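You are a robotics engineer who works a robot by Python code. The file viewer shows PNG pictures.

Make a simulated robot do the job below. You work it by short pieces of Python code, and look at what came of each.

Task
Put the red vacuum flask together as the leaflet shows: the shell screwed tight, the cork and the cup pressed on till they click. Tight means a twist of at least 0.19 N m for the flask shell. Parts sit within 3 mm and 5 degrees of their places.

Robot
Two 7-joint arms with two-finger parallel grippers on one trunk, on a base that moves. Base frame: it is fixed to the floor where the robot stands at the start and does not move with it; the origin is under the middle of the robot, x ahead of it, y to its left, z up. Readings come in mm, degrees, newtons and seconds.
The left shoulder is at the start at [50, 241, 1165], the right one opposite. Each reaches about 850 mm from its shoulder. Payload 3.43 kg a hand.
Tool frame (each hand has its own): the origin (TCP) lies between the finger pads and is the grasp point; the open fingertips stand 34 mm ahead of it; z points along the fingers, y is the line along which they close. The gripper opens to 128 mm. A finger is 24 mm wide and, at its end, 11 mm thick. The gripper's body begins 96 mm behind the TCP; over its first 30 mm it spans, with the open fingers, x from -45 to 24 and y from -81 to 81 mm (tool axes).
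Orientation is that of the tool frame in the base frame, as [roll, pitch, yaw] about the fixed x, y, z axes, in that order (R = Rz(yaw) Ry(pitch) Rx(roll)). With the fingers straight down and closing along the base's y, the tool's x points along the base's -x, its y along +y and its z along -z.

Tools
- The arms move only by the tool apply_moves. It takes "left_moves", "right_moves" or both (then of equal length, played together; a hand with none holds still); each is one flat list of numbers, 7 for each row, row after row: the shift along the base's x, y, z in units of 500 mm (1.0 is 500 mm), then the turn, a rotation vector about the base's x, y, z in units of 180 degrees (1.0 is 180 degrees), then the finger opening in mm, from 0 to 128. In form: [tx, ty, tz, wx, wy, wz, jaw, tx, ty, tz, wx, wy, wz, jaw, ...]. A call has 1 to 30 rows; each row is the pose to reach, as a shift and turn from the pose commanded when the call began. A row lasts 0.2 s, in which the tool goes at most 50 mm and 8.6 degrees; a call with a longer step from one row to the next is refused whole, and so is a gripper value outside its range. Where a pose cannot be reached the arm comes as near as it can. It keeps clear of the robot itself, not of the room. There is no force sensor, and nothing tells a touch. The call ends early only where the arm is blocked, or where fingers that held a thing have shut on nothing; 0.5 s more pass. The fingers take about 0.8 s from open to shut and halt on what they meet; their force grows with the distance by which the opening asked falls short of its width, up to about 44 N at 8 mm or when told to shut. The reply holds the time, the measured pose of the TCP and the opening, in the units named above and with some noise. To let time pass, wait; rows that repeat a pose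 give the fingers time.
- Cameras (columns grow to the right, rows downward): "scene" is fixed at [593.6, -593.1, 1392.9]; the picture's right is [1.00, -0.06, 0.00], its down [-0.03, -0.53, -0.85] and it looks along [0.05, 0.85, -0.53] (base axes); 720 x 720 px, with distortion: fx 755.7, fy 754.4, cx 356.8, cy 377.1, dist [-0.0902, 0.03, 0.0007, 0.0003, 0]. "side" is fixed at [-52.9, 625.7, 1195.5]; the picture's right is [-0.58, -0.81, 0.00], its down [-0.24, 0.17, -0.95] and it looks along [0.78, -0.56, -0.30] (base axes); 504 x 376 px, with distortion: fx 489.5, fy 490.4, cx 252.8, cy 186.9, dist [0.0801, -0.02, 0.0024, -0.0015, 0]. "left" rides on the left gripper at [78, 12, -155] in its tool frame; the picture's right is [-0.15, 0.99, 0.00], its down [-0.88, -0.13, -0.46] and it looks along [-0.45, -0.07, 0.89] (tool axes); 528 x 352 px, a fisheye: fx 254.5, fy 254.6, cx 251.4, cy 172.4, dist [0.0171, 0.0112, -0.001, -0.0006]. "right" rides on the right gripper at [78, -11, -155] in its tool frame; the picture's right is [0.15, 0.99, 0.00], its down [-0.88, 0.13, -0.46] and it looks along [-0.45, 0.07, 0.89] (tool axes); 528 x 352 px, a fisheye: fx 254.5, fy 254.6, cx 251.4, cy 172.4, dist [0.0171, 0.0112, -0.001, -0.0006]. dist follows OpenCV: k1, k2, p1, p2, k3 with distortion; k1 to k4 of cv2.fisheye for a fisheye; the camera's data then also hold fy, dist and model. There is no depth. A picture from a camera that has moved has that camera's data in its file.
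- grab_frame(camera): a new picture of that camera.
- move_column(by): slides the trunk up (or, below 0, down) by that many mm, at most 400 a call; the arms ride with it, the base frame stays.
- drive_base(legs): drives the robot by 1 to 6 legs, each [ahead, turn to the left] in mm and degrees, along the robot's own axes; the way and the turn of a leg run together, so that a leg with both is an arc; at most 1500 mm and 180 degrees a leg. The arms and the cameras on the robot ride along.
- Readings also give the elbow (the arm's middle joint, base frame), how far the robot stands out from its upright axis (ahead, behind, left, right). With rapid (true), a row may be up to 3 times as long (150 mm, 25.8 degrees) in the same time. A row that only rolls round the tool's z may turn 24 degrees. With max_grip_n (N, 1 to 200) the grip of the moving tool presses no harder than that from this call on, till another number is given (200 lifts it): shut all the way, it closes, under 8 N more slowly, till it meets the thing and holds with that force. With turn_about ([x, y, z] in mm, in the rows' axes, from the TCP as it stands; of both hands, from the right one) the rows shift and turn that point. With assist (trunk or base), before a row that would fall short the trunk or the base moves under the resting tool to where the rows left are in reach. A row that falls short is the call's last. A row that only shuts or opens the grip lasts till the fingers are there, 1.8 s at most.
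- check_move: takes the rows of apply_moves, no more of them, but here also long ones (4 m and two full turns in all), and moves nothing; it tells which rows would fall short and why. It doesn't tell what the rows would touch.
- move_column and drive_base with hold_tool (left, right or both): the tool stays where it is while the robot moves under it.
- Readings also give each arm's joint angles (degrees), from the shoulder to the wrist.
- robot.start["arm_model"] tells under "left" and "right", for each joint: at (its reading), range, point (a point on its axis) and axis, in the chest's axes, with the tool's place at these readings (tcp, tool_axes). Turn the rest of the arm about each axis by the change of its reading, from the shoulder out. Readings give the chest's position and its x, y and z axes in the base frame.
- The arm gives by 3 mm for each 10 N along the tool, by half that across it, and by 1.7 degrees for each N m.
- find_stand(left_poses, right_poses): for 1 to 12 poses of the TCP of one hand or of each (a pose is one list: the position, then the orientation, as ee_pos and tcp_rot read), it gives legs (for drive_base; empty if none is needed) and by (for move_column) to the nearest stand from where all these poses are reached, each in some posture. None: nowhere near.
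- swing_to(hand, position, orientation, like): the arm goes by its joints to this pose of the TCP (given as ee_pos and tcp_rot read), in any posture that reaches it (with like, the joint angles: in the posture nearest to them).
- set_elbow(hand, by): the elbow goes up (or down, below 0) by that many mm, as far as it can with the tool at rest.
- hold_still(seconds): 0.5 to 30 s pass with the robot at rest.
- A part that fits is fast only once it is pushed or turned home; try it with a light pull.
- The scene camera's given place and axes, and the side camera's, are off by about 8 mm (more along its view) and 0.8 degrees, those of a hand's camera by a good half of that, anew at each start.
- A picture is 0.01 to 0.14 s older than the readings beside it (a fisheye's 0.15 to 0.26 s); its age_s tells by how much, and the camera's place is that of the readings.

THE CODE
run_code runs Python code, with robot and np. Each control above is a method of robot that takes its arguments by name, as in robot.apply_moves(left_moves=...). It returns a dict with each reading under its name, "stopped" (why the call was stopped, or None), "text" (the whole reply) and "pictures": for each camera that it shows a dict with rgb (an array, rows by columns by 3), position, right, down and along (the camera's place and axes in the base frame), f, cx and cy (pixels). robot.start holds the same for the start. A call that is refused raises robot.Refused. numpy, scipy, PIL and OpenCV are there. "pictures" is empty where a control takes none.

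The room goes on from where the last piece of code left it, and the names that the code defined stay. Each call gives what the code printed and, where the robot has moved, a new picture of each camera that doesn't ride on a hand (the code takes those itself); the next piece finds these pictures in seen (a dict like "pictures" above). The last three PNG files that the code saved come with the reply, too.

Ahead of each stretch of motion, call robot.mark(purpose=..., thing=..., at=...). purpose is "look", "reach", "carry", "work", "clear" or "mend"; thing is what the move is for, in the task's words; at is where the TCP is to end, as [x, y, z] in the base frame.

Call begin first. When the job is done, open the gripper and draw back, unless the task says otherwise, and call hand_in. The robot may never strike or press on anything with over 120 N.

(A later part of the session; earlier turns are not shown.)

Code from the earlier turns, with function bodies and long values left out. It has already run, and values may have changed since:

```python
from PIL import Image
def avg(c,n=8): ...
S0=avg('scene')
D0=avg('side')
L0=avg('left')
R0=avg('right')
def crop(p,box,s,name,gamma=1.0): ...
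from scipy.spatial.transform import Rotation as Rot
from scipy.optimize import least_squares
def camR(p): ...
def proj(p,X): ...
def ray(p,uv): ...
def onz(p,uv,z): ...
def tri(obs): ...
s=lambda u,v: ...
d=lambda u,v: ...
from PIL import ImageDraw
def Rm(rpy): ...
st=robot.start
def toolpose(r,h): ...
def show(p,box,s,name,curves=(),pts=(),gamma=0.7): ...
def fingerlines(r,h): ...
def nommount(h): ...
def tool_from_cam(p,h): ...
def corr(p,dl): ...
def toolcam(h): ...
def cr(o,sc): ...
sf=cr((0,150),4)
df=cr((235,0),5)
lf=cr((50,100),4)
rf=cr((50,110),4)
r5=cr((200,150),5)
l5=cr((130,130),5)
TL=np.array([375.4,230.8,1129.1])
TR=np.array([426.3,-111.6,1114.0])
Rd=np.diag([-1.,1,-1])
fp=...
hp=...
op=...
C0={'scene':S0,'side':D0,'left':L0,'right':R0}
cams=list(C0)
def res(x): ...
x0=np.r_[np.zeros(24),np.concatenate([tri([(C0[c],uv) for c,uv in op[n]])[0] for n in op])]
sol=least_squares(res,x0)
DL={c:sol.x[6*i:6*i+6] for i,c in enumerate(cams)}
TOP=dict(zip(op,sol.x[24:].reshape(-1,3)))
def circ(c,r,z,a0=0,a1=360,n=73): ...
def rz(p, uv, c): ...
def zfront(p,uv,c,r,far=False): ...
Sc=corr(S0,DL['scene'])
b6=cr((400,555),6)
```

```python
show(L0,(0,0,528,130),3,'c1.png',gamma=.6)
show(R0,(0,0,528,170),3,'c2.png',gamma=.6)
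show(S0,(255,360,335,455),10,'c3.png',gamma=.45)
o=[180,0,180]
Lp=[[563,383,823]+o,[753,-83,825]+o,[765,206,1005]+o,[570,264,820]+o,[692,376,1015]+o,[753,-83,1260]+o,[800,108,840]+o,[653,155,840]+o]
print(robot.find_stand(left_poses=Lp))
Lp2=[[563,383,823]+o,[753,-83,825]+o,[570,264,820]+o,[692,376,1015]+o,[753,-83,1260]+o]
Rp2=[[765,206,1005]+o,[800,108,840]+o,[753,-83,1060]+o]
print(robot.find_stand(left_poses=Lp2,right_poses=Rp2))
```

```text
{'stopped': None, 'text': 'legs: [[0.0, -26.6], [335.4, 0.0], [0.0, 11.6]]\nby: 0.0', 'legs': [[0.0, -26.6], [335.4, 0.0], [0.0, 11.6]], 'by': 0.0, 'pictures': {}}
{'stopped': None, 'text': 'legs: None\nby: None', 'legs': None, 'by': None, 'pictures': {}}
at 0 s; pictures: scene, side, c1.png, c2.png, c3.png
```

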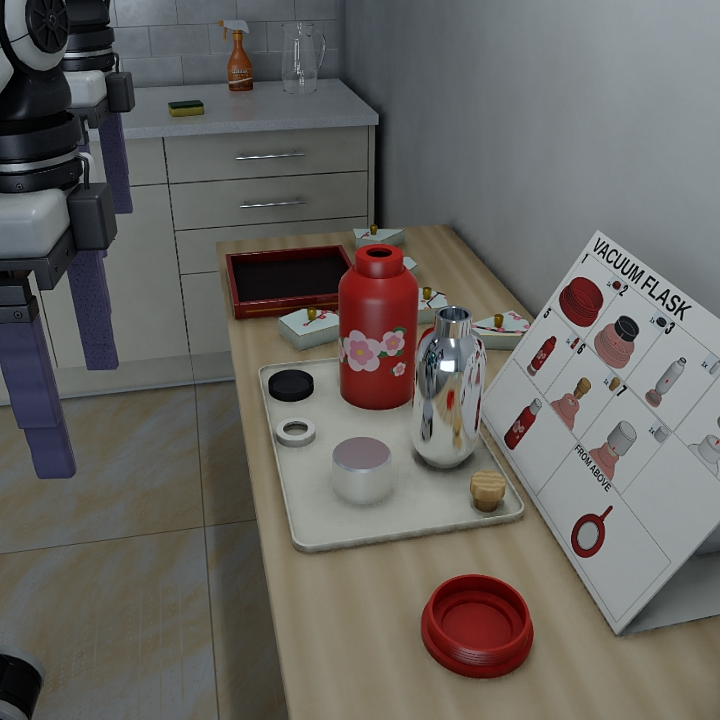

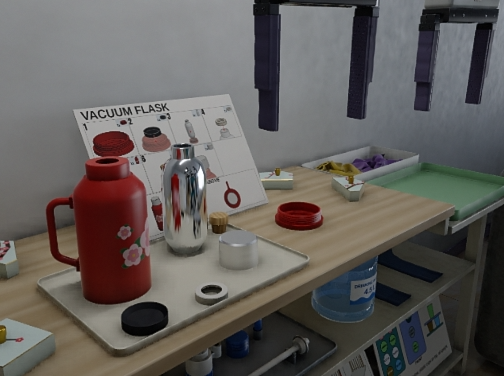

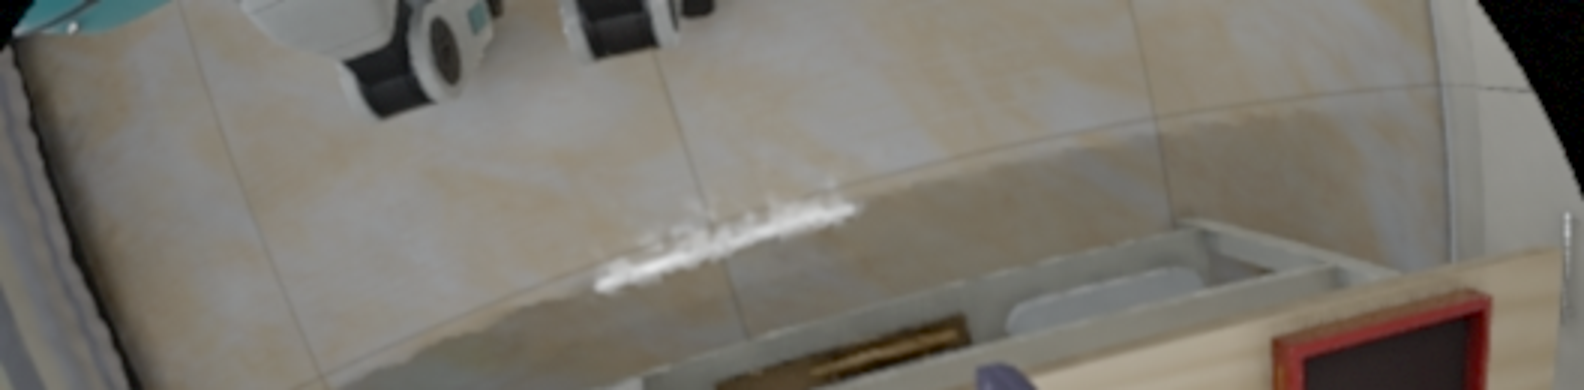

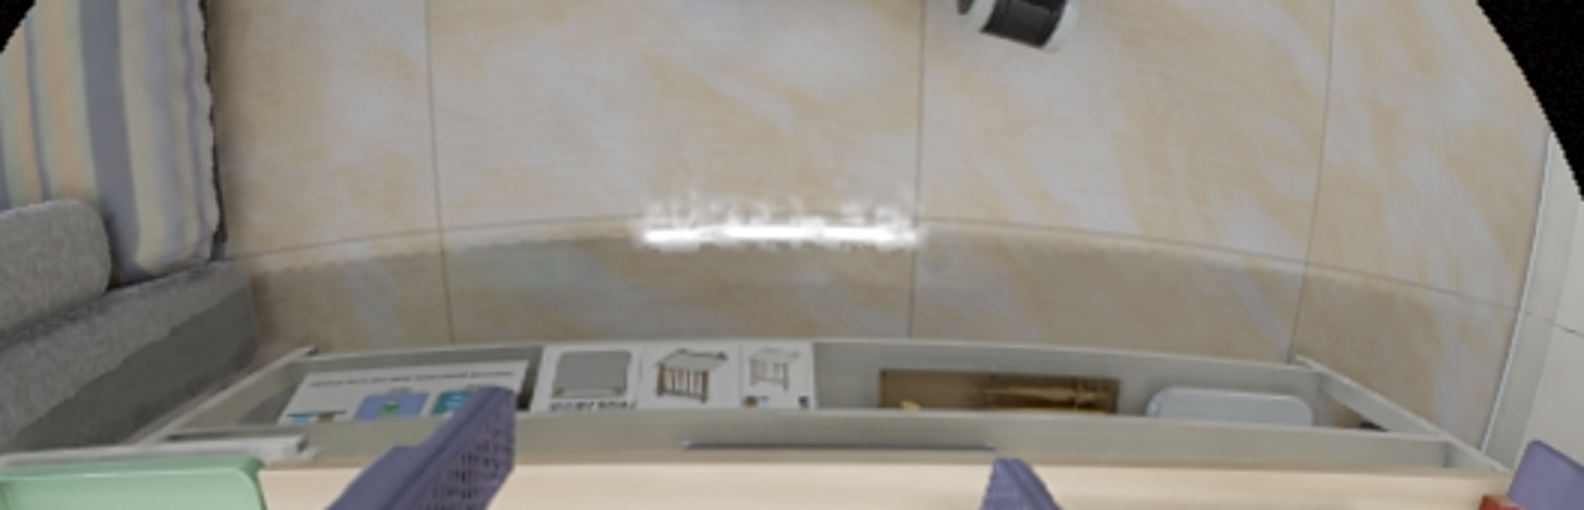

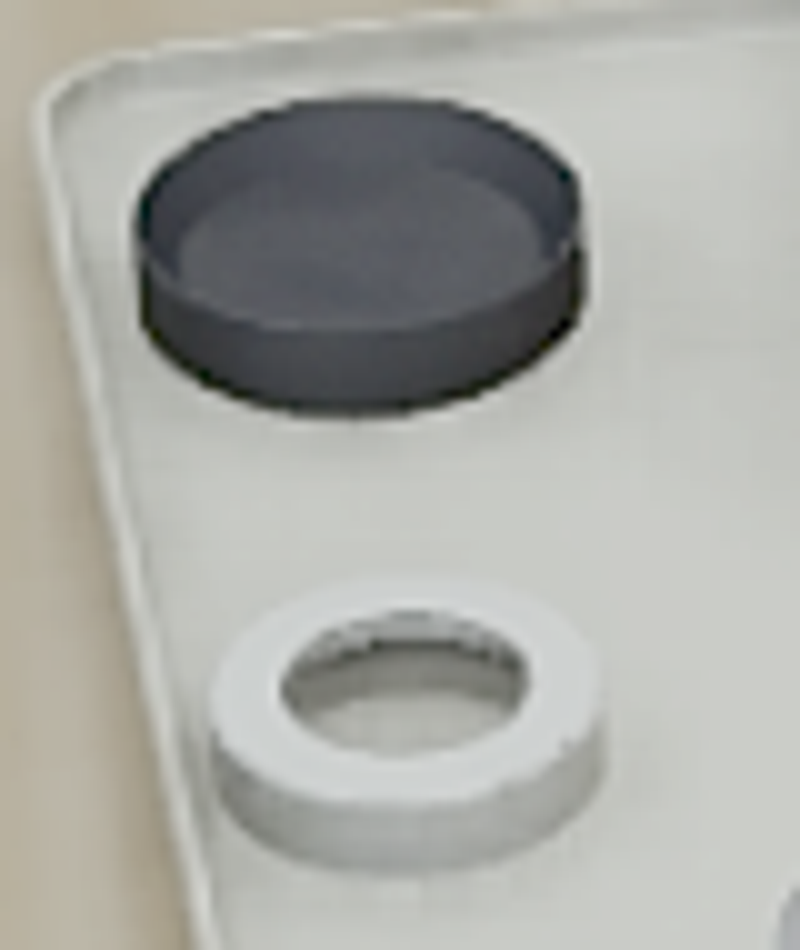

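```python
def symm(a,b):
    f=lambda v:np.r_[proj(Sc,TR+Rd@[v[0],-v[1],v[2]])[0]-a,proj(Sc,TR+Rd@[v[0],v[1],v[2]])[0]-b]
    so=least_squares(f,[-50,30,-130]); return so.x,so.fun
print('box bottom',symm(sf(428,398),sf(470,335)),'top',symm(sf(388,188),sf(440,133)))
def ony(p,uv,y):
    dd=ray(p,uv)[0]; return p['position']+dd*(y-p['position'][1])/dd[1]
for y in (-15,-20,-25): print(y,Rd@(ony(Sc,sf(428,398),TR[1]+y)-TR),Rd@(ony(Sc,sf(470,335),TR[1]-y)-TR),Rd@(ony(Sc,sf(388,188),TR[1]+y)-TR))
for y in (-70,-75,-81): print('rail',y,Rd@(ony(Sc,sf(212,558),TR[1]+y)-TR))
# arm model
AM=st['arm_model']
def fk(h,q):
    m=AM[h]; R=np.eye(3); t=np.zeros(3); pts=[]
    for i in range(7):
        a=np.array(m['axis'][i]); a=a/np.linalg.norm(a); p0=np.array(m['point'][i]); pts.append(R@p0+t)
        Ri=Rot.from_rotvec(a*np.radians(q[i]-m['at'][i])).as_matrix()
        t=t+R@(p0-Ri@p0); R=R@Ri
    return R@np.array(m['tcp'])+t,R@np.array(m['tool_axes']).T,pts
def Rz(a): return Rot.from_euler('z',a,degrees=True).as_matrix()
def ik(h,pos,R,q0):
    rg=np.array(AM[h]['range'])
    def f(q):
        t,Rq,_=fk(h,q); return np.r_[t-pos,200*Rot.from_matrix(Rq@R.T).as_rotvec(),0.01*(q-q0),0.5*((q-rg.mean(1))/(rg[:,1]-rg[:,0])*2)**5]
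    so=least_squares(f,np.clip(q0,rg[:,0]+1,rg[:,1]-1),bounds=(rg[:,0],rg[:,1])); return so.x,np.linalg.norm(so.fun[:6])
for L,hd,up in ((165,-35,0),(165,-35,60),(200,-32,60)):
    a=np.radians(hd); pos=np.array([L/a*np.sin(a),L/a*(1-np.cos(a)),1165+up]); print(L,hd,pos)
    q=np.array(AM['left']['at'])
    for n,X in [('pad',[563,383,827]),('base',[753,-83,843]),('liner',[765,206,1005]),('ring',[570,264,818]),('shell',[692,376,1013]),('shellup',[700,200,1245]),('over',[753,-83,1245]),('screw',[753,-83,1022]),('cork',[800,108,838])]:
        q,e=ik('left',Rz(-hd)@(np.array(X)-pos),Rz(-hd)@Rd,q); print('  ',n,q.round(0),round(e,1),(Rz(hd)@fk('left',q)[2][3]+pos).round(0))
```

```text
box bottom (array([ -44.45,   14.5 , -100.26]), array([ 0.48,  0.28, -0.5 , -0.29])) top (array([ -44.43,   15.52, -134.82]), array([ 0.92,  0.68, -0.98, -0.72]))
-15 [ -44.32  -15.   -100.65] [-44.61  15.   -99.85] [ -43.79  -15.   -135.1 ]
-20 [ -45.74  -20.   -102.61] [-43.28  20.   -98.01] [ -45.22  -20.   -136.68]
-25 [ -47.16  -25.   -104.57] [-41.95  25.   -96.17] [ -46.65  -25.   -138.26]
rail -70 [-25.06 -70.   -99.04]
rail -75 [ -26.92  -75.   -101.29]
rail -81 [ -29.15  -81.   -103.98]
165 -35 [ 154.93  -48.85 1165.  ]
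   pad [ 17. 129. -89. 115. 128. -23.  -4.] 0.0 [ 438.  358. 1335.]
   base [-63. 147.  26.  86. 125. -48.  61.] 0.0 [ 627.  112. 1270.]
   liner [ -3. 126. -21.  94. 128. -68.  25.] 0.0 [ 502.  312. 1342.]
   ring [  0. 127. -65. 129.  91. -20.  49.] 0.0 [ 489.  328. 1336.]
   shell [ 31. 130. -58.  93. 124. -72.   3.] 0.0 [ 403.  373. 1331.]
   shellup [  11.  141.   -9.   81.  139. -102.   22.] 0.0 [ 427.  298. 1402.]
   over [ -47.  147.   71.   54.  116. -115.   56.] 0.9 [ 587.  130. 1345.]
   screw [-55. 134.  55.  86. 114. -83.  66.] 0.0 [ 614.  182. 1284.]
   cork [-58. 115.  28.  86. 108. -59.  44.] 0.0 [ 598.  274. 1223.]
165 -35 [ 154.93  -48.85 1225.  ]
   pad [  8. 118. -88. 110. 129. -13.  -4.] 0.0 [ 482.  362. 1352.]
   base [ 73.  49. -90.  82.  80. -75.  69.] 0.0 [ 632.  180. 1159.]
   liner [ 82.  93. -79.  96.  91. -92.  37.] 0.0 [ 515.  373. 1228.]
   ring [  68.  114. -115.  123.   70.  -48.   49.] 0.0 [ 413.  419. 1258.]
   shell [ 75. 118. -79.  95.  97. -87.  13.] 0.0 [ 395.  422. 1262.]
   shellup [ 16. 132. -10.  92. 131. -98.  29.] 0.0 [ 435.  332. 1428.]
   over [-38. 147.  44.  67. 132. -98.  54.] 0.0 [ 568.  148. 1428.]
   screw [-54. 138.  40.  88. 119. -70.  64.] 0.0 [ 613.  166. 1353.]
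   cork [-66. 123.  19.  81. 119. -45.  39.] 0.0 [ 619.  232. 1280.]
200 -32 [ 189.76  -54.41 1225.  ]
   pad [-40. 125. -64. 114.  77.  19.  60.] 0.0 [ 595.  287. 1346.]
   base [-66. 147.  25.  95. 114. -36.  71.] 24.8 [ 657.  129. 1316.]
   liner [ -8. 126. -22. 102. 124. -57.  29.] 0.0 [ 533.  317. 1396.]
   ring [  4. 113. -70. 128.  61. -25.  71.] 0.0 [ 515.  372. 1329.]
   shell [ 40. 126. -66. 101. 114. -67.   8.] 0.0 [ 413.  399. 1359.]
   shellup [ 18. 137. -11.  97. 135. -95.  29.] 0.0 [ 433.  333. 1443.]
   over [-37. 147.  49.  74. 132. -97.  59.] 0.0 [ 589.  164. 1430.]
   screw [-54. 139.  44.  94. 116. -69.  70.] 0.0 [ 637.  177. 1355.]
   cork [-65. 124.  20.  88. 112. -44.  46.] 0.0 [ 638.  249. 1284.]
at 0 s; pictures: none, as the robot has not moved
```

```python
def ikm(h,pos,R,q0):
    rg=np.array(AM[h]['range'])
    def f(q):
        t,Rq,_=fk(h,q); m=np.minimum(q-rg[:,0],rg[:,1]-q)
        return np.r_[t-pos,200*Rot.from_matrix(Rq@R.T).as_rotvec(),0.003*(q-q0),3*np.exp(-m/12)]
    so=least_squares(f,np.clip(q0,rg[:,0]+1,rg[:,1]-1),bounds=(rg[:,0],rg[:,1]),max_nfev=40); q=so.x
    return q,np.linalg.norm(so.fun[:6]),np.minimum(q-rg[:,0],rg[:,1]-q).min()
import time; t0=time.time()
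tg=[('pad',[563,383,827],[17,129,-89,115,128,-23,-4]),('base',[753,-83,843],[-60,140,26,86,125,-48,61]),('ring',[570,264,818],[0,127,-65,129,91,-20,49]),('shell',[692,376,1013],[31,130,-58,93,124,-72,3]),('over',[753,-83,1243],[-38,145,44,67,132,-98,54]),('cork',[800,108,838],[-58,115,28,86,108,-59,44])]
for L,hd in ((190,-38),(190,-45),(220,-45),(220,-52)):
    a=np.radians(hd); pos=np.array([L/a*np.sin(a),L/a*(1-np.cos(a)),1165]); print(L,hd,pos,'knee',pos+Rz(hd)@[190,170,0],'rh',pos+Rz(hd)@[427,-111,0])
    for n,X,q0 in tg:
        q,e,m=ikm('left',Rz(-hd)@(np.array(X)-pos),Rz(-hd)@Rd,np.array(q0,float)); print('  ',n,q.round(0),round(e,1),round(m))
print(time.time()-t0)
```

```text
190 -38 [ 176.37  -60.73 1165.  ] knee [ 430.76  -43.74 1165.  ] rh [ 444.52 -411.09 1165.  ]
   pad [  23.  132. -101.  115.  133.  -20.  -14.] 0.0 15
   base [-59. 138.  26.  96. 114. -49.  70.] 0.1 7
   ring [ 25. 128. -88. 132.  83. -27.  46.] 0.0 12
   shell [ 67. 129. -70.  96. 105. -90.   8.] 0.0 18
   over [ -33.  142.   51.   67.  128. -109.   58.] 0.2 5
   cork [-39. 111.   6.  94. 107. -55.  45.] 0.0 27
190 -45 [ 171.06  -70.86 1165.  ] knee [ 425.62  -85.   1165.  ] rh [ 394.51 -451.28 1165.  ]
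   pad [  33.  135. -116.  110.  142.  -22.  -27.] 0.0 12
   base [-50. 126.  16. 103. 109. -49.  71.] 0.0 16
   ring [ -6. 131. -88. 129.  69.   5.  67.] 0.0 15
   shell [ 78. 136. -75.  92.  99. -96.   3.] 0.0 11
   over [ -18.  137.   32.   74.  132. -106.   56.] 0.1 9
   cork [-35.  74.  32.  97.  76. -87.  43.] 0.0 28
220 -45 [ 198.07  -82.04 1165.  ] knee [ 452.63  -96.19 1165.  ] rh [ 421.52 -462.47 1165.  ]
   pad [  35.  138. -121.  111.  144.  -21.  -34.] 0.0 9
   base [-46. 123.  14. 110. 103. -50.  77.] 0.0 20
   ring [-14. 130. -91. 131.  92.  15.  43.] 0.0 13
   shell [  83.  140.  -75.   95.   96. -100.    1.] 0.1 7
   over [ -11.  136.   29.   81.  134. -105.   60.] 0.1 10
   cork [-40.  67.  40. 103.  73. -92.  43.] 0.0 23
220 -52 [ 191.02  -93.17 1165.  ] knee [ 441.96 -138.23 1165.  ] rh [ 366.44 -497.98 1165.  ]
   pad [  44.  142. -132.  103.  150.  -25.  -44.] 0.1 5
   base [-20. 105.  -7. 114.  92. -60.  77.] 0.0 30
   ring [-26. 124. -98. 126.  89.  33.  48.] 0.0 18
   shell [  91.  146.  -74.   89.   89. -106.   -6.] 0.2 1
   over [   5.  135.   11.   86.  135. -105.   57.] 0.0 10
   cork [-47.  54.  55. 104.  67. -98.  36.] 0.0 17
0.81270432472229
at 0 s; pictures: none, as the robot has not moved
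```

```python
robot.mark(purpose="reach",thing="black pad of the vacuum flask",at=[563,383,828])
r=robot.drive_base(legs=[[195,-42]]); print(r['text']); last=r
LOG=[r]
L1=avg('left',4); R1=avg('right',4); S1=avg('scene',4); D1=avg('side',4); r1=r
t,R=tool_from_cam(L1,'left'); print(t,Rot.from_matrix(R).as_euler('xyz',degrees=True))
show(L1,(0,0,528,352),2,'c1.png')
```

```text
time_s: 2.8
left_ee_pos: [610.7, -148.3, 1129.0]
left_tcp_rot: [-180.0, 0.0, 137.8]
left_finger_gap: 128.0
left_joint angles: [-27.9, 134.9, 51.1, 110.3, 130.8, -88.0, 49.6]
left_elbow: [604.9, 154.1, 1362.6]
right_ee_pos: [419.4, -436.4, 1113.4]
right_tcp_rot: [180.0, -0.1, 137.9]
right_finger_gap: 127.9
right_joint angles: [108.5, 29.1, -79.8, 95.7, -71.2, 106.9, -109.1]
right_elbow: [161.7, -559.6, 1256.7]
trunk travel left (down, up): [-336.0, 65.0]
robot x, y, heading: [176.1, -68.0, -42.1]
stands out: [471.0, 280.0, 522.0, 439.0]
chest position: [177.6, -69.2, 1163.7]
chest axes: [[0.7423, -0.6701, 0.0001], [0.6701, 0.7423, 0.0], [-0.0001, 0.0001, 1.0]]
[ 609.97 -148.93 1128.7 ] [-179.97   -0.    137.95]
at 3 s; pictures: scene, side, c1.png
```

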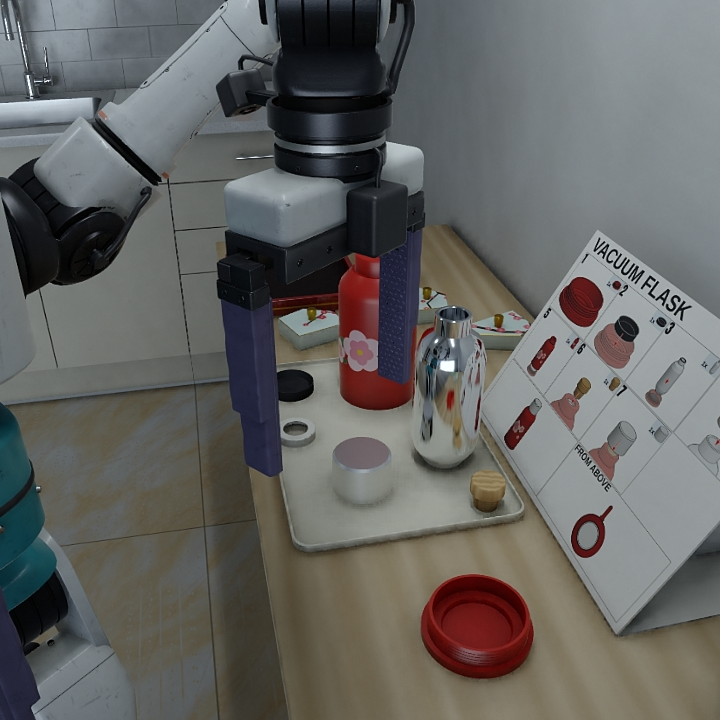

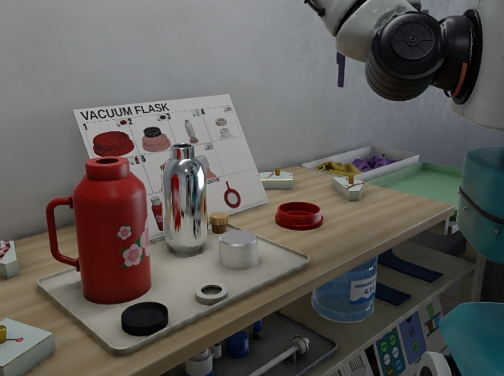

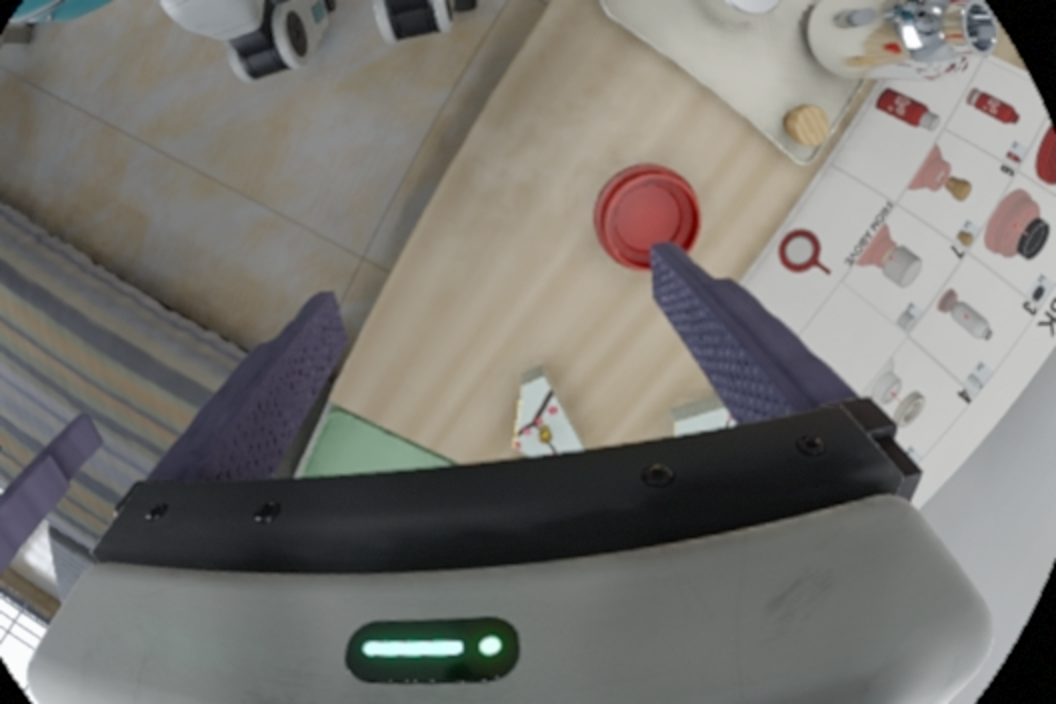

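```python
from scipy.ndimage import map_coordinates, gaussian_filter1d
PAR={}; PRI={}
def par(n,v,sg,mean=None):
    PAR[n]=np.atleast_1d(np.array(v,float)); PRI[n]=(PAR[n].copy() if mean is None else np.zeros_like(PAR[n])+mean,np.zeros_like(PAR[n])+sg)
for c in cams: par('cam_'+c,DL[c],np.array([5,5,9,.5,.5,.5])*(1 if c in('scene','side') else .6),0)
for n in TOP: par(n,TOP[n][:2],10)
for n,v in dict(zt=778,ztray=781,b_rf=55.6,b_zf=788,b_ro=48.7,b_ri=45.4,b_zt=807.5,b_rr=35.7,b_zs=792,b_z0=783,p_r=34.1,p_zt=797,g_r=27,g_ri=17,g_zt=794.5,c_r=36.3,k_r=20.3,k_zt=819,k_zb=801.5,k_rs=14.5,l_rn=21.8,l_ri=17,l_zt=991,l_r=43,s_r=55.6,s_rn=32.6,s_ri=17,s_zt=1002).items(): par(n,v,3)
STOP={}; VIEW={}; FE={}
def addstop(k,r,pic,h='left'):
    t1,R1_,g=toolpose(r,h); t2,R2=tool_from_cam(pic,h)
    STOP[k]=((t1+t2)/2,Rot.from_matrix([R1_,R2]).mean().as_matrix(),g); par('st_'+k,np.zeros(6),[.5,.5,.5,.06,.06,.06])
def stoppose(k,P=PAR):
    t,R,g=STOP[k]; e=P['st_'+k]; return t+e[:3],Rot.from_rotvec(np.radians(e[3:])).as_matrix()@R
def vcam(v,P=PAR):
    pic,c,k=VIEW[v]
    if c in('scene','side'): return corr(pic,P['cam_'+c])
    t,R=stoppose(k,P); m,M=nommount(c); q=dict(pic); q['position']=t+R@m; q['right'],q['down'],q['along']=M@R.T
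    return corr(q,P['cam_'+c])
addstop('0',st,L0); addstop('r0',st,R0,'right'); addstop('1',r1,L1)
VIEW.update(S0=(S0,'scene',None),D0=(D0,'side',None),L0=(L0,'left','0'),R0=(R0,'right','r0'),L1=(L1,'left','1'),S1=(S1,'scene',None))
def val(P,x): return P[x][0] if isinstance(x,str) else (x(P) if callable(x) else x)
def frame(P,o):
    if callable(o): return o(P)
    return np.r_[P[o][:2],0],np.eye(3)
def arc(v,o,r,z,*rng,w=2.0,sg=.4,tag='',pol=0):
    # angles counted from the direction to the camera
    t,R=frame(PAR,o); cp=R.T@(vcam(v)['position']-t); a0=np.arctan2(cp[1],cp[0])
    a=a0+np.radians(np.concatenate([np.arange(x,y+.1,8) for x,y in rng]))
    def f(P,cam,e=0):
        t,R=frame(P,o); rr=val(P,r); return np.c_[rr*np.cos(a+e*.01),rr*np.sin(a+e*.01),np.full(len(a),val(P,z))]@R.T+t
    FE[(v,o if isinstance(o,str) else 'held',r if isinstance(r,str) else '',z if isinstance(z,str) else '',tag)]=dict(v=v,f=f,w=w,sg=sg,pol=pol)
def sil(v,o,r,z0,z1,sides=(1,-1),n=8,w=2.0,sg=.4,tag=''):
    zs=np.tile(np.linspace(z0,z1,n),len(sides)); sd=np.repeat(sides,n)
    def f(P,cam,e=0):
        t,R=frame(P,o); cp=R.T@(cam['position']-t); rr=val(P,r); a=np.arctan2(cp[1],cp[0])+sd*np.arccos(rr/np.hypot(cp[0],cp[1]))
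        return np.c_[rr*np.cos(a),rr*np.sin(a),zs+e*sd]@R.T+t
    FE[(v,o if isinstance(o,str) else 'held',r,'sil',tag)]=dict(v=v,f=f,w=w,sg=sg,pol=0)
def pnt(key,v,fn,uv,sg):
    uv=np.atleast_2d(uv); n=len(uv)
    FE[key]=dict(v=v,f=lambda P,cam,e=0:np.repeat(np.atleast_2d(fn(P)),2,0),sg=sg,uv=np.repeat(uv,2,0),n=np.tile(np.eye(2),(n,1)),ok=np.ones(2*n,bool),fixed=True)
def detect(fe,w=None):
    if fe.get('fixed'): return
    cam=vcam(fe['v']); a=proj(cam,fe['f'](PAR,cam)); b=proj(cam,fe['f'](PAR,cam,1)); tg=b-a; tg/=np.linalg.norm(tg,axis=1)[:,None]; n=np.c_[-tg[:,1],tg[:,0]]
    w=w or fe['w']; ss=np.arange(-w-2,w+2.01,.1); img=cam['rgb'].astype(float); pr=0
    for o in(-.7,0,.7):
        q=a[:,None]+n[:,None]*ss[None,:,None]+o*tg[:,None]
        pr=pr+np.stack([map_coordinates(img[...,k],[q[...,1],q[...,0]],order=1,mode='nearest') for k in range(3)],-1)/3
    gr=gaussian_filter1d(pr,5,axis=1,order=1)*10; g=np.linalg.norm(gr,axis=2)
    if fe['pol']: g=g*(gr.sum(2)*fe['pol']>0)
    g[:,np.abs(ss)>w+.05]=0; i=g.argmax(1); uv=a+n*ss[i][:,None]
    fe['uv']=uv; fe['n']=n; fe['ok']=(np.abs(ss[i])<w-.05)&(g.max(1)>3)&(uv[:,1]>2)&(uv[:,0]>2)&(uv[:,1]<img.shape[0]-3)&(uv[:,0]<img.shape[1]-3)
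def fres(fe,P,cam): return (((proj(cam,fe['f'](P,cam))-fe['uv'])*fe['n']).sum(1))[fe['ok']]
class Spy(dict):
    def __init__(s,d): super().__init__(d); s.used=set()
    def __getitem__(s,k): s.used.add(k); return super().__getitem__(k)
COV={}
def solve(free=None,keys=None,it=4,redetect=True):
    keys=list(keys or FE); free=list(free or PAR); off=dict(zip(free,np.cumsum([0]+[len(PAR[n]) for n in free]))); N=sum(len(PAR[n]) for n in free)
    for _ in range(it):
        H=np.zeros((N,N)); b=np.zeros(N); cc={}
        for n in free:
            i=np.arange(len(PAR[n]))+off[n]; H[i,i]+=1/PRI[n][1]**2; b[i]+=(PAR[n]-PRI[n][0])/PRI[n][1]**2
        for k in keys:
            fe=FE[k]; v=fe['v']
            if redetect or 'uv' not in fe: detect(fe)
            if not fe['ok'].any(): continue
            sp=Spy(PAR); cam=vcam(v,sp); cu=set(sp.used); r0=fres(fe,sp,cam); J=np.zeros((len(r0),N))
            for n in sp.used&set(free):
                for j in range(len(PAR[n])):
                    P=dict(PAR); P[n]=PAR[n].copy(); P[n][j]+=1e-3
                    if n in cu:
                        if (v,n,j) not in cc: cc[v,n,j]=vcam(v,P)
                        c2=cc[v,n,j]
                    else: c2=cam
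                    J[:,off[n]+j]=(fres(fe,P,c2)-r0)/1e-3
            sc=fe['sg'] if fe.get('fixed') else .35
            W=1/(1+(r0/(2*sc))**2)/fe['sg']**2/(1 if fe.get('fixed') else max(1,len(r0)/12))
            H+=J.T@(J*W[:,None]); b+=J.T@(W*r0)
        dx=-np.linalg.solve(H,b)
        for n in free: PAR[n]=PAR[n]+dx[off[n]:off[n]+len(PAR[n])]
    sd=np.sqrt(np.diag(np.linalg.inv(H)))
    for n in free: COV[n]=sd[off[n]:off[n]+len(PAR[n])]
def report(vs=None,names=None):
    for k,fe in FE.items():
        if vs is None or fe['v'] in vs:
            r=fres(fe,PAR,vcam(fe['v']))
            print(k,len(r),'/',len(fe['ok']),'mean %.2f rms %.2f'%(r.mean(),np.sqrt((r**2).mean())) if len(r) else '')
    print('; '.join(f'{n} {PAR[n]} ±{COV.get(n,np.zeros(1)).max():.2f}' for n in (names or PAR)))
def vshow(v,box,sc,name,gamma=.7):
    cam=vcam(v); fs=[fe for fe in FE.values() if fe['v']==v]
    im=show(cam,box,sc,None,pts=[fe['uv'][fe['ok']] for fe in fs if 'uv' in fe],gamma=gamma); dr=ImageDraw.Draw(im)
    for fe in fs:
        for q in (proj(cam,fe['f'](PAR,cam))+.5-box[:2])*sc: dr.ellipse([q[0]-1,q[1]-1,q[0]+1,q[1]+1],fill=(0,120,255))
    if name: im.save(name)
    return im
par('fin',[12,0,11,34],[1,.7,1.5,.5])
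def tip(v,k,lst,sg=.8):
    # (sx,sy,outer,uv)
    def fn(P):
        t,R=stoppose(k,P); F=P['fin']; g=STOP[k][2]
        return np.array([[a*F[0],b*(g/2+F[1]+o*F[2]),F[3]] for a,b,o,_ in lst])@R.T+t
    pnt((v,'tips',k),v,fn,[x[3] for x in lst],sg)
tip('S0','r0',[(1,1,0,sf(348,880)),(-1,1,0,sf(465,878)),(1,-1,1,sf(150,1315)),(-1,-1,1,sf(292,1312))]); tip('S0','0',[(-1,1,0,sf(528,253))])
tip('D0','0',[(-1,-1,0,df(560,584)),(1,-1,0,df(633,597)),(1,1,0,df(216,654)),(-1,1,1,df(116,640))]); tip('D0','r0',[(-1,1,1,df(894,548)),(1,1,0,df(973,553)),(-1,-1,0,df(1151,513)),(1,-1,0,df(1214,520))])
tip('L0','0',[(1,-1,0,lf(465,183)),(-1,-1,0,lf(494,280)),(1,1,0,lf(1102,90)),(-1,1,0,lf(1107,194))]); tip('R0','r0',[(1,-1,0,rf(487,80)),(-1,-1,0,rf(486,184)),(1,1,0,rf(1127,170)),(-1,1,0,rf(1099,269))])
A=(0,352)
for v in('S0','D0'):
    arc(v,'base','b_rf','zt',(-70,70)); arc(v,'base','b_ro','b_zt',(125,235)); arc(v,'pad','p_r','p_zt',(100,260)); arc(v,'pad','p_r','ztray',(-75,75) if v=='S0' else (-75,0))
    arc(v,'ring','g_ri','g_zt',(-90,90)); arc(v,'ring','g_r','g_zt',A); arc(v,'shell','s_ri','s_zt',A); arc(v,'shell','s_r','ztray',(-70,60)); arc(v,'cork','k_r','k_zt',(100,260))
    arc(v,'liner','l_rn','l_zt',(100,260))
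arc('S0','base','b_ri','b_zt',(100,260)); arc('S0','shell','s_rn','s_zt',(100,260)); sil('S0','shell','s_r',895,940,(1,)); sil('S0','shell','s_r',790,825,(-1,),tag='b'); sil('D0','shell','s_r',790,935)
sil('S0','liner','l_r',830,910,(1,)); sil('D0','liner','l_r',830,920); sil('S0','liner','l_rn',978,988,n=4); sil('D0','liner','l_rn',974,988,n=4); sil('S0','cork','k_r',804,816,n=4); arc('S0','cork','k_rs','ztray',(-70,70))
arc('R0','base','b_rf','zt',(-70,70)); arc('R0','base','b_ro','b_zt',(120,160),(200,240)); arc('R0','pad','p_r','p_zt',(100,260)); arc('R0','pad','p_r','ztray',(-75,75)); arc('R0','ring','g_ri','g_zt',A); arc('R0','shell','s_r',800,930,(-1,))
arc('L0','ring','g_ri','g_zt',A); arc('L0','pad','p_r','p_zt',(100,190)); arc('L0','pad','p_r','ztray',(0,75)); arc('L0','shell','s_r','ztray',(-60,70))
arc('L1','base','b_rf','zt',(-80,70)); arc('L1','base','b_rf','b_zf',(215,265)); arc('L1','cork','k_r','k_zt',(100,260)); arc('L1','cork','k_r','k_zb',(-80,-50),(50,80))
t0=time.time(); solve(); print(time.time()-t0); report()
vshow('S0',(250,230,550,690),3,'c1.png'); vshow('L1',(280,0,510,150),6,'c2.png'); vshow('D0',(30,130,340,350),4,'c3.png')
```

```text
Traceback (most recent call last):
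  File "code12", line 114, in <module>
    arc('R0','base','b_rf','zt',(-70,70)); arc('R0','base','b_ro','b_zt',(120,160),(200,240)); arc('R0','pad','p_r','p_zt',(100,260)); arc('R0','pad','p_r','ztray',(-75,75)); arc('R0','ring','g_ri','g_zt',A); arc('R0','shell','s_r',800,930,(-1,))
                                                                                                                                                                                                                 ~~~^^^^^^^^^^^^^^^^^^^^^^^^^^^^^^^^^^
  File "code12", line 29, in arc
    a=a0+np.radians(np.concatenate([np.arange(x,y+.1,8) for x,y in rng]))
                                                            ^^^
TypeError: cannot unpack non-iterable int object
at 3 s; pictures: none, as the robot has not moved
```

```python
sil('R0','shell','s_r',800,930,(-1,))
arc('L0','ring','g_ri','g_zt',A); arc('L0','pad','p_r','p_zt',(100,190)); arc('L0','pad','p_r','ztray',(0,75)); arc('L0','shell','s_r','ztray',(-60,70))
arc('L1','base','b_rf','zt',(-80,70)); arc('L1','base','b_rf','b_zf',(215,265)); arc('L1','cork','k_r','k_zt',(100,260)); arc('L1','cork','k_r','k_zb',(-80,-50),(50,80))
t0=time.time(); solve(); print(time.time()-t0); report()
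vshow('S0',(250,230,550,690),3,'c1.png'); vshow('L1',(280,0,510,150),6,'c2.png'); vshow('D0',(30,130,340,350),4,'c3.png')
```

```text
0.41196775436401367
('S0', 'tips', 'r0') 8 / 8 mean -0.03 rms 0.41
('S0', 'tips', '0') 2 / 2 mean -0.32 rms 0.32
('D0', 'tips', '0') 8 / 8 mean -0.14 rms 0.56
('D0', 'tips', 'r0') 8 / 8 mean 0.17 rms 0.40
('L0', 'tips', '0') 8 / 8 mean 0.05 rms 0.30
('R0', 'tips', 'r0') 8 / 8 mean -0.09 rms 0.30
('S0', 'base', 'b_rf', 'zt', '') 18 / 18 mean -0.05 rms 0.08
('S0', 'base', 'b_ro', 'b_zt', '') 14 / 14 mean -0.10 rms 0.21
('S0', 'pad', 'p_r', 'p_zt', '') 21 / 21 mean -0.10 rms 0.19
('S0', 'pad', 'p_r', 'ztray', '') 19 / 19 mean -0.02 rms 0.14
('S0', 'ring', 'g_ri', 'g_zt', '') 23 / 23 mean 0.04 rms 0.19
('S0', 'ring', 'g_r', 'g_zt', '') 45 / 45 mean -0.06 rms 0.25
('S0', 'shell', 's_ri', 's_zt', '') 45 / 45 mean -0.03 rms 0.11
('S0', 'shell', 's_r', 'ztray', '') 17 / 17 mean -0.09 rms 0.14
('S0', 'cork', 'k_r', 'k_zt', '') 18 / 21 mean -0.01 rms 0.98
('S0', 'liner', 'l_rn', 'l_zt', '') 7 / 21 mean -0.23 rms 0.51
('D0', 'base', 'b_rf', 'zt', '') 18 / 18 mean 0.05 rms 0.16
('D0', 'base', 'b_ro', 'b_zt', '') 14 / 14 mean 0.09 rms 0.14
('D0', 'pad', 'p_r', 'p_zt', '') 21 / 21 mean -0.10 rms 0.21
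('D0', 'pad', 'p_r', 'ztray', '') 10 / 10 mean 0.03 rms 0.14
('D0', 'ring', 'g_ri', 'g_zt', '') 23 / 23 mean 0.15 rms 0.24
('D0', 'ring', 'g_r', 'g_zt', '') 35 / 45 mean 0.02 rms 0.43
('D0', 'shell', 's_ri', 's_zt', '') 45 / 45 mean 0.02 rms 0.13
('D0', 'shell', 's_r', 'ztray', '') 17 / 17 mean -0.09 rms 0.12
('D0', 'cork', 'k_r', 'k_zt', '') 21 / 21 mean -0.05 rms 0.36
('D0', 'liner', 'l_rn', 'l_zt', '') 20 / 21 mean -0.17 rms 0.71
('S0', 'base', 'b_ri', 'b_zt', '') 6 / 21 mean -0.00 rms 0.06
('S0', 'shell', 's_rn', 's_zt', '') 21 / 21 mean 0.01 rms 0.16
('S0', 'shell', 's_r', 'sil', '') 8 / 8 mean 0.01 rms 0.16
('S0', 'shell', 's_r', 'sil', 'b') 8 / 8 mean 0.02 rms 0.27
('D0', 'shell', 's_r', 'sil', '') 15 / 16 mean 0.09 rms 0.44
('S0', 'liner', 'l_r', 'sil', '') 8 / 8 mean -0.05 rms 0.89
('D0', 'liner', 'l_r', 'sil', '') 15 / 16 mean 0.06 rms 0.80
('S0', 'liner', 'l_rn', 'sil', '') 8 / 8 mean 0.41 rms 1.16
('D0', 'liner', 'l_rn', 'sil', '') 7 / 8 mean 0.23 rms 0.99
('S0', 'cork', 'k_r', 'sil', '') 8 / 8 mean -0.06 rms 0.28
('S0', 'cork', 'k_rs', 'ztray', '') 18 / 18 mean 0.00 rms 0.13
('R0', 'base', 'b_rf', 'zt', '') 18 / 18 mean 0.11 rms 0.16
('R0', 'base', 'b_ro', 'b_zt', '') 12 / 12 mean -0.02 rms 0.93
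('R0', 'pad', 'p_r', 'p_zt', '') 21 / 21 mean 0.09 rms 0.14
('R0', 'pad', 'p_r', 'ztray', '') 19 / 19 mean 0.06 rms 0.13
('R0', 'ring', 'g_ri', 'g_zt', '') 45 / 45 mean -0.10 rms 0.16
('R0', 'shell', 's_r', 'sil', '') 8 / 8 mean 0.24 rms 0.65
('L0', 'ring', 'g_ri', 'g_zt', '') 45 / 45 mean -0.05 rms 0.12
('L0', 'pad', 'p_r', 'p_zt', '') 12 / 12 mean 0.15 rms 0.19
('L0', 'pad', 'p_r', 'ztray', '') 10 / 10 mean 0.03 rms 0.21
('L0', 'shell', 's_r', 'ztray', '') 17 / 17 mean 0.14 rms 0.18
('L1', 'base', 'b_rf', 'zt', '') 19 / 19 mean -0.01 rms 0.15
('L1', 'base', 'b_rf', 'b_zf', '') 7 / 7 mean 0.07 rms 0.45
('L1', 'cork', 'k_r', 'k_zt', '') 18 / 21 mean -0.30 rms 0.80
('L1', 'cork', 'k_r', 'k_zb', '') 5 / 8 mean 0.04 rms 0.15
cam_scene [ 3.09 -3.95 13.37 -0.49 -0.24 -0.02] ±1.68; cam_side [-4.    0.86 -0.91 -0.09 -0.17  0.23] ±1.93; cam_left [ 3.93  5.2   3.73 -0.04 -0.13 -0.24] ±1.09; cam_right [-0.76 -1.26  3.29  0.15 -0.36  0.02] ±1.10; shell [691.42 376.56] ±1.21; liner [763.46 208.16] ±1.06; cork [800.27 106.97] ±1.06; cup [653.28 155.28] ±10.00; ring [570.29 264.49] ±0.97; pad [562.83 383.42] ±1.15; base [751.49 -80.84] ±0.98; zt [779.4] ±0.91; ztray [782.3] ±0.86; b_rf [55.72] ±0.29; b_zf [787.55] ±1.77; b_ro [49.21] ±0.51; b_ri [45.99] ±0.29; b_zt [810.19] ±0.96; b_rr [35.7] ±3.00; b_zs [792.] ±3.00; b_z0 [783.] ±3.00; p_r [32.61] ±0.21; p_zt [798.89] ±0.85; g_r [26.66] ±0.18; g_ri [16.5] ±0.15; g_zt [794.9] ±0.78; c_r [36.3] ±3.00; k_r [20.89] ±0.17; k_zt [819.23] ±0.87; k_zb [803.4] ±1.75; k_rs [14.05] ±0.40; l_rn [21.23] ±0.20; l_ri [17.] ±3.00; l_zt [991.82] ±0.69; l_r [42.5] ±0.23; s_r [55.38] ±0.17; s_rn [31.3] ±0.37; s_ri [17.37] ±0.21; s_zt [1002.59] ±0.69; st_0 [-0.22 -0.01 -0.48 -0.01  0.04 -0.01] ±0.47; st_r0 [-0.18 -0.01  0.14  0.01 -0.    0.  ] ±0.47; st_1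 [ 0.35 -0.08  0.04 -0.01 -0.03 -0.01] ±0.48; fin [11.47  0.56 10.9  34.3 ] ±0.73
at 3 s; pictures: c1.png, c2.png, c3.png
```

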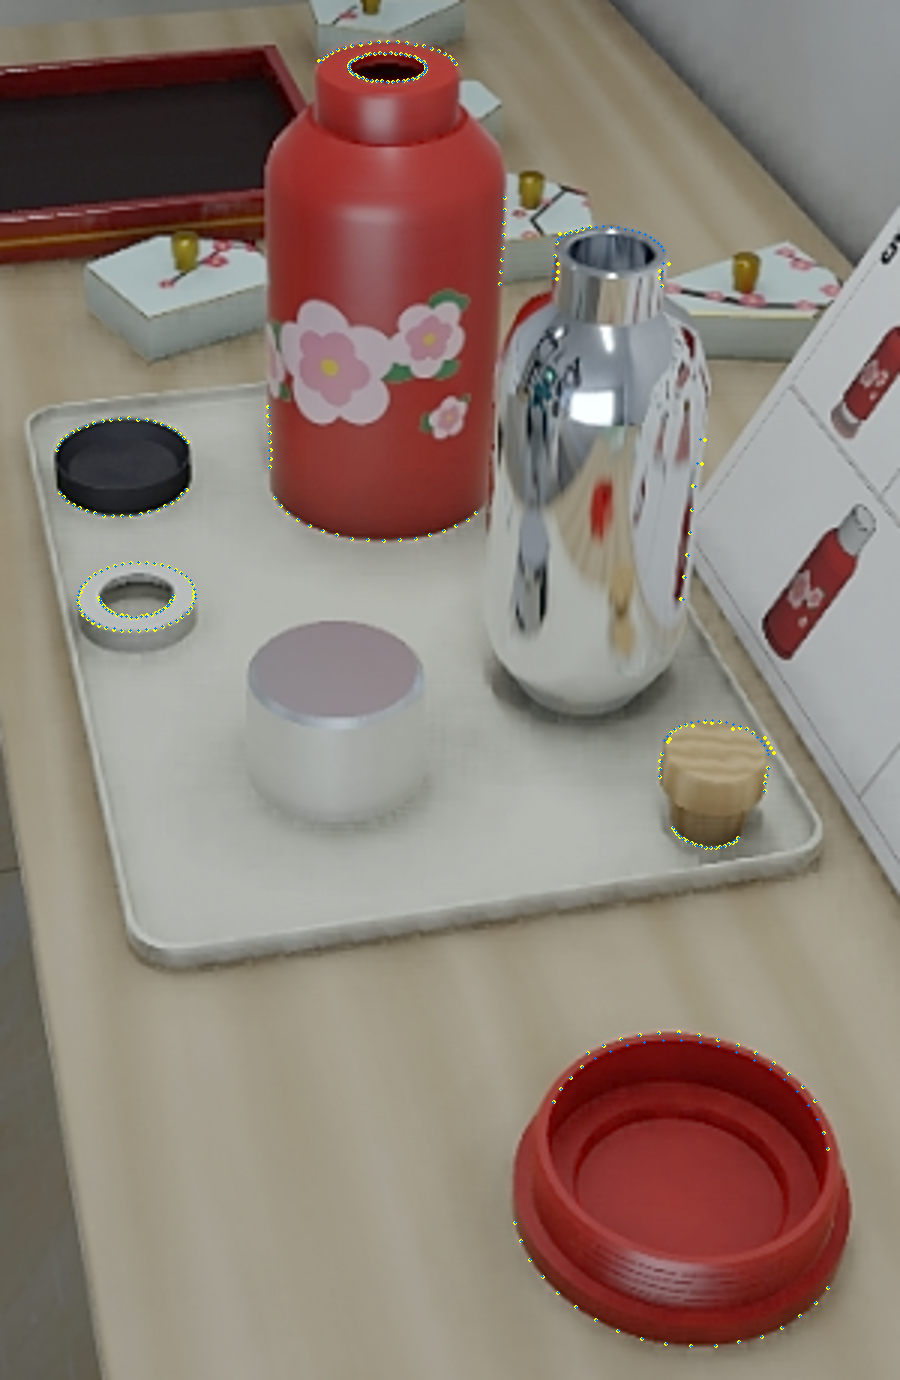

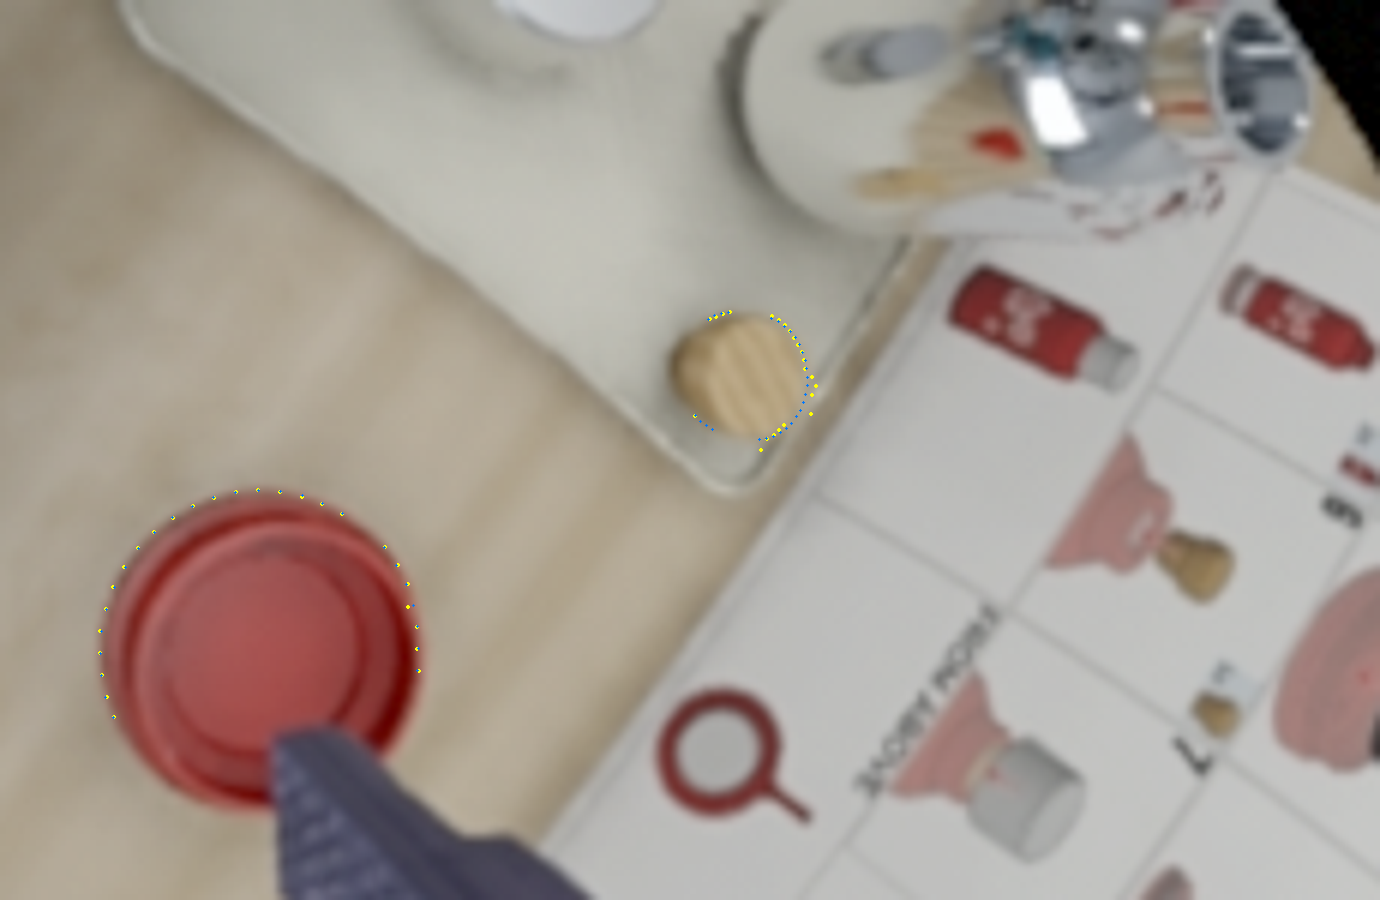

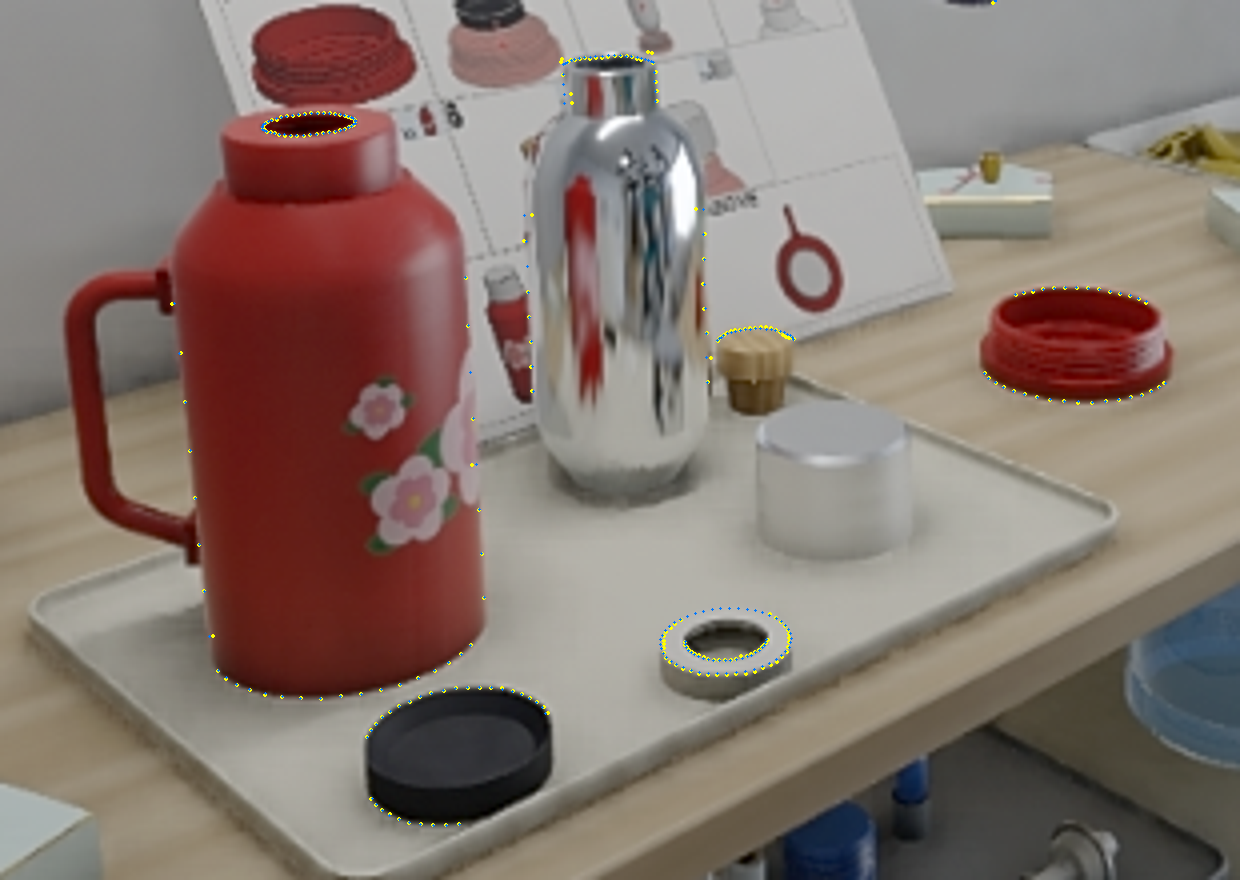

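```python
from scipy.interpolate import interp1d
Sc=vcam('S0'); Dc=vcam('D0')
print('tray corner',tri([(Sc,s(42,553)),(Dc,d(360,1075))]),onz(Sc,[s(100,537),s(340,511),s(100,880),s(1085,1090),s(300,1255),s(1050,1145)],791))
CMD={'p':stoppose('1')[0].copy(),'yaw':137.9,'jaw':128.0}
def plan(wps,v=44,w=7.5,blend=60,acc=14,endv=None,wacc=4):
    # wps: (x,y,z,yaw,jaw); corners rounded, eased speed; returns absolute rows
    W=np.array([[*CMD['p'],CMD['yaw'],CMD['jaw']]]+[list(x) for x in wps],float); pts=[W[0]]
    for i in range(1,len(W)-1):
        a,b,c=W[i-1],W[i],W[i+1]; la=np.linalg.norm((b-a)[:3])+1e-9; lc=np.linalg.norm((c-b)[:3])+1e-9
        bl=blend[i-1] if np.ndim(blend) else blend
        p0=b+(a-b)*min(.5 if i>1 else .8,bl/la); p2=b+(c-b)*min(.5 if i<len(W)-2 else .8,bl/lc)
        pts+=list(np.linspace(pts[-1],p0,60)[1:]); u=np.linspace(0,1,40)[1:,None]; pts+=list((1-u)**2*p0+2*u*(1-u)*b+u*u*p2)
    pts+=list(np.linspace(pts[-1],W[-1],120)[1:]); pts=np.array(pts)
    ds=np.maximum(np.maximum(np.linalg.norm(np.diff(pts[:,:3],axis=0),axis=1),np.abs(np.diff(pts[:,3]))*v/w),1e-7); sc=np.r_[0,np.cumsum(ds)]; sm=(sc[1:]+sc[:-1])/2
    sp=np.minimum(v,np.minimum(np.sqrt(2*acc*sm),np.sqrt(2*(endv or acc)*(sc[-1]-sm)))); T=np.r_[0,np.cumsum(ds/sp)]; n=max(1,int(np.ceil(T[-1])))
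    return interp1d(T,pts,axis=0)(np.minimum(np.arange(1,n+1)/n*T[-1],T[-1]))
def rows(ab):
    out=[]
    for q in ab: out+=[*((q[:3]-CMD['p'])/500),0,0,(q[3]-CMD['yaw'])/180,float(np.clip(q[4],0,128))]
    return [float(x) for x in out]
def check(ab): return robot.check_move(left_moves=rows(np.array(ab,float)))['text']
def brief(r): print('t',r['time_s'],'stopped',r['stopped'],'pos',r['left_ee_pos'],'rot',r['left_tcp_rot'],'gap',r['left_finger_gap'],'q',r['left_joint angles'],'chest z',r['chest position'][2],'| cmd',CMD['p'],round(CMD['yaw'],2),CMD['jaw'])
def run(ab,**kw):
    global last
    ab=np.array(ab,float)
    for i in range(0,len(ab),30):
        ch=ab[i:i+30]; r=robot.apply_moves(left_moves=rows(ch),**kw); last=r
        CMD['p']=ch[-1,:3].copy(); CMD['yaw']=float(ch[-1,3]); CMD['jaw']=float(ch[-1,4]); r['cmd']=ch[-1].copy(); LOG.append(r); brief(r)
        if r['stopped']: print(r['text']); raise RuntimeError('stopped')
    return r
def go(*wps,grip=None,**kw): return run(plan(wps,**kw),**({'max_grip_n':grip} if grip else {}))
def jaw(j,grip=None): return run([[*CMD['p'],CMD['yaw'],j]],**({'max_grip_n':grip} if grip else {}))
def snap(k,n=3):
    L,S,D=avg('left',n),avg('scene',n),avg('side',n); addstop(k,last,L)
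    VIEW['L'+k]=(L,'left',k); VIEW['S'+k]=(S,'scene',None); VIEW['D'+k]=(D,'side',None)
    t,R=tool_from_cam(L,'left'); print('snap',k,'cam-derived',t,Rot.from_matrix(R).as_euler('xyz',degrees=True))
ab=plan([(563,290,1010,180,84),(563,383.4,870,180,80)],blend=120); print(len(ab)); print(check(ab))
seq=[(563,290,1010),(563,383,828),(563,383,890),(600,0,900),(751,-81,845),(751,-81,1050),(763,208,1050),(763,208,1005),(751,-81,1060),(570,264,1060),(570,264,820),(570,264,1060),(751,-81,1060),(691,377,1060),(691,377,1014),(691,377,1250),(751,-81,1250),(751,-81,1020),(751,-81,1080),(800,107,1080),(800,107,838)]
print(check([(*x,180,80) for x in seq]))
```

```text
tray corner (array([515.11, 439.31, 789.7 ]), [0.4, 0.4]) [[537.29 447.43 791.  ]
 [632.01 461.91 791.  ]
 [543.22 223.07 791.  ]
 [841.05  98.33 791.  ]
 [603.59  43.96 791.  ]
 [824.64  74.89 791.  ]]
17
left hand would fall short: row 12, 13, 14, 15, 16, 17 (row 12: joint 2, 6 at its end (1 is at the shoulder); short by 26.0 mm and 1.0 degrees; another posture of the arm reaches the last pose; with assist the robot looks for a place from which the rows are in reach)
Traceback (most recent call last):
  File "code14", line 40, in <module>
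    print(check([(*x,180,80) for x in seq]))
          ~~~~~^^^^^^^^^^^^^^^^^^^^^^^^^^^^
  File "code14", line 22, in check
    def check(ab): return robot.check_move(left_moves=rows(np.array(ab,float)))['text']
                          ~~~~~~~~~~~~~~~~^^^^^^^^^^^^^^^^^^^^^^^^^^^^^^^^^^^^^
Refused: row 16 goes too far
at 3 s; pictures: scene, side
```

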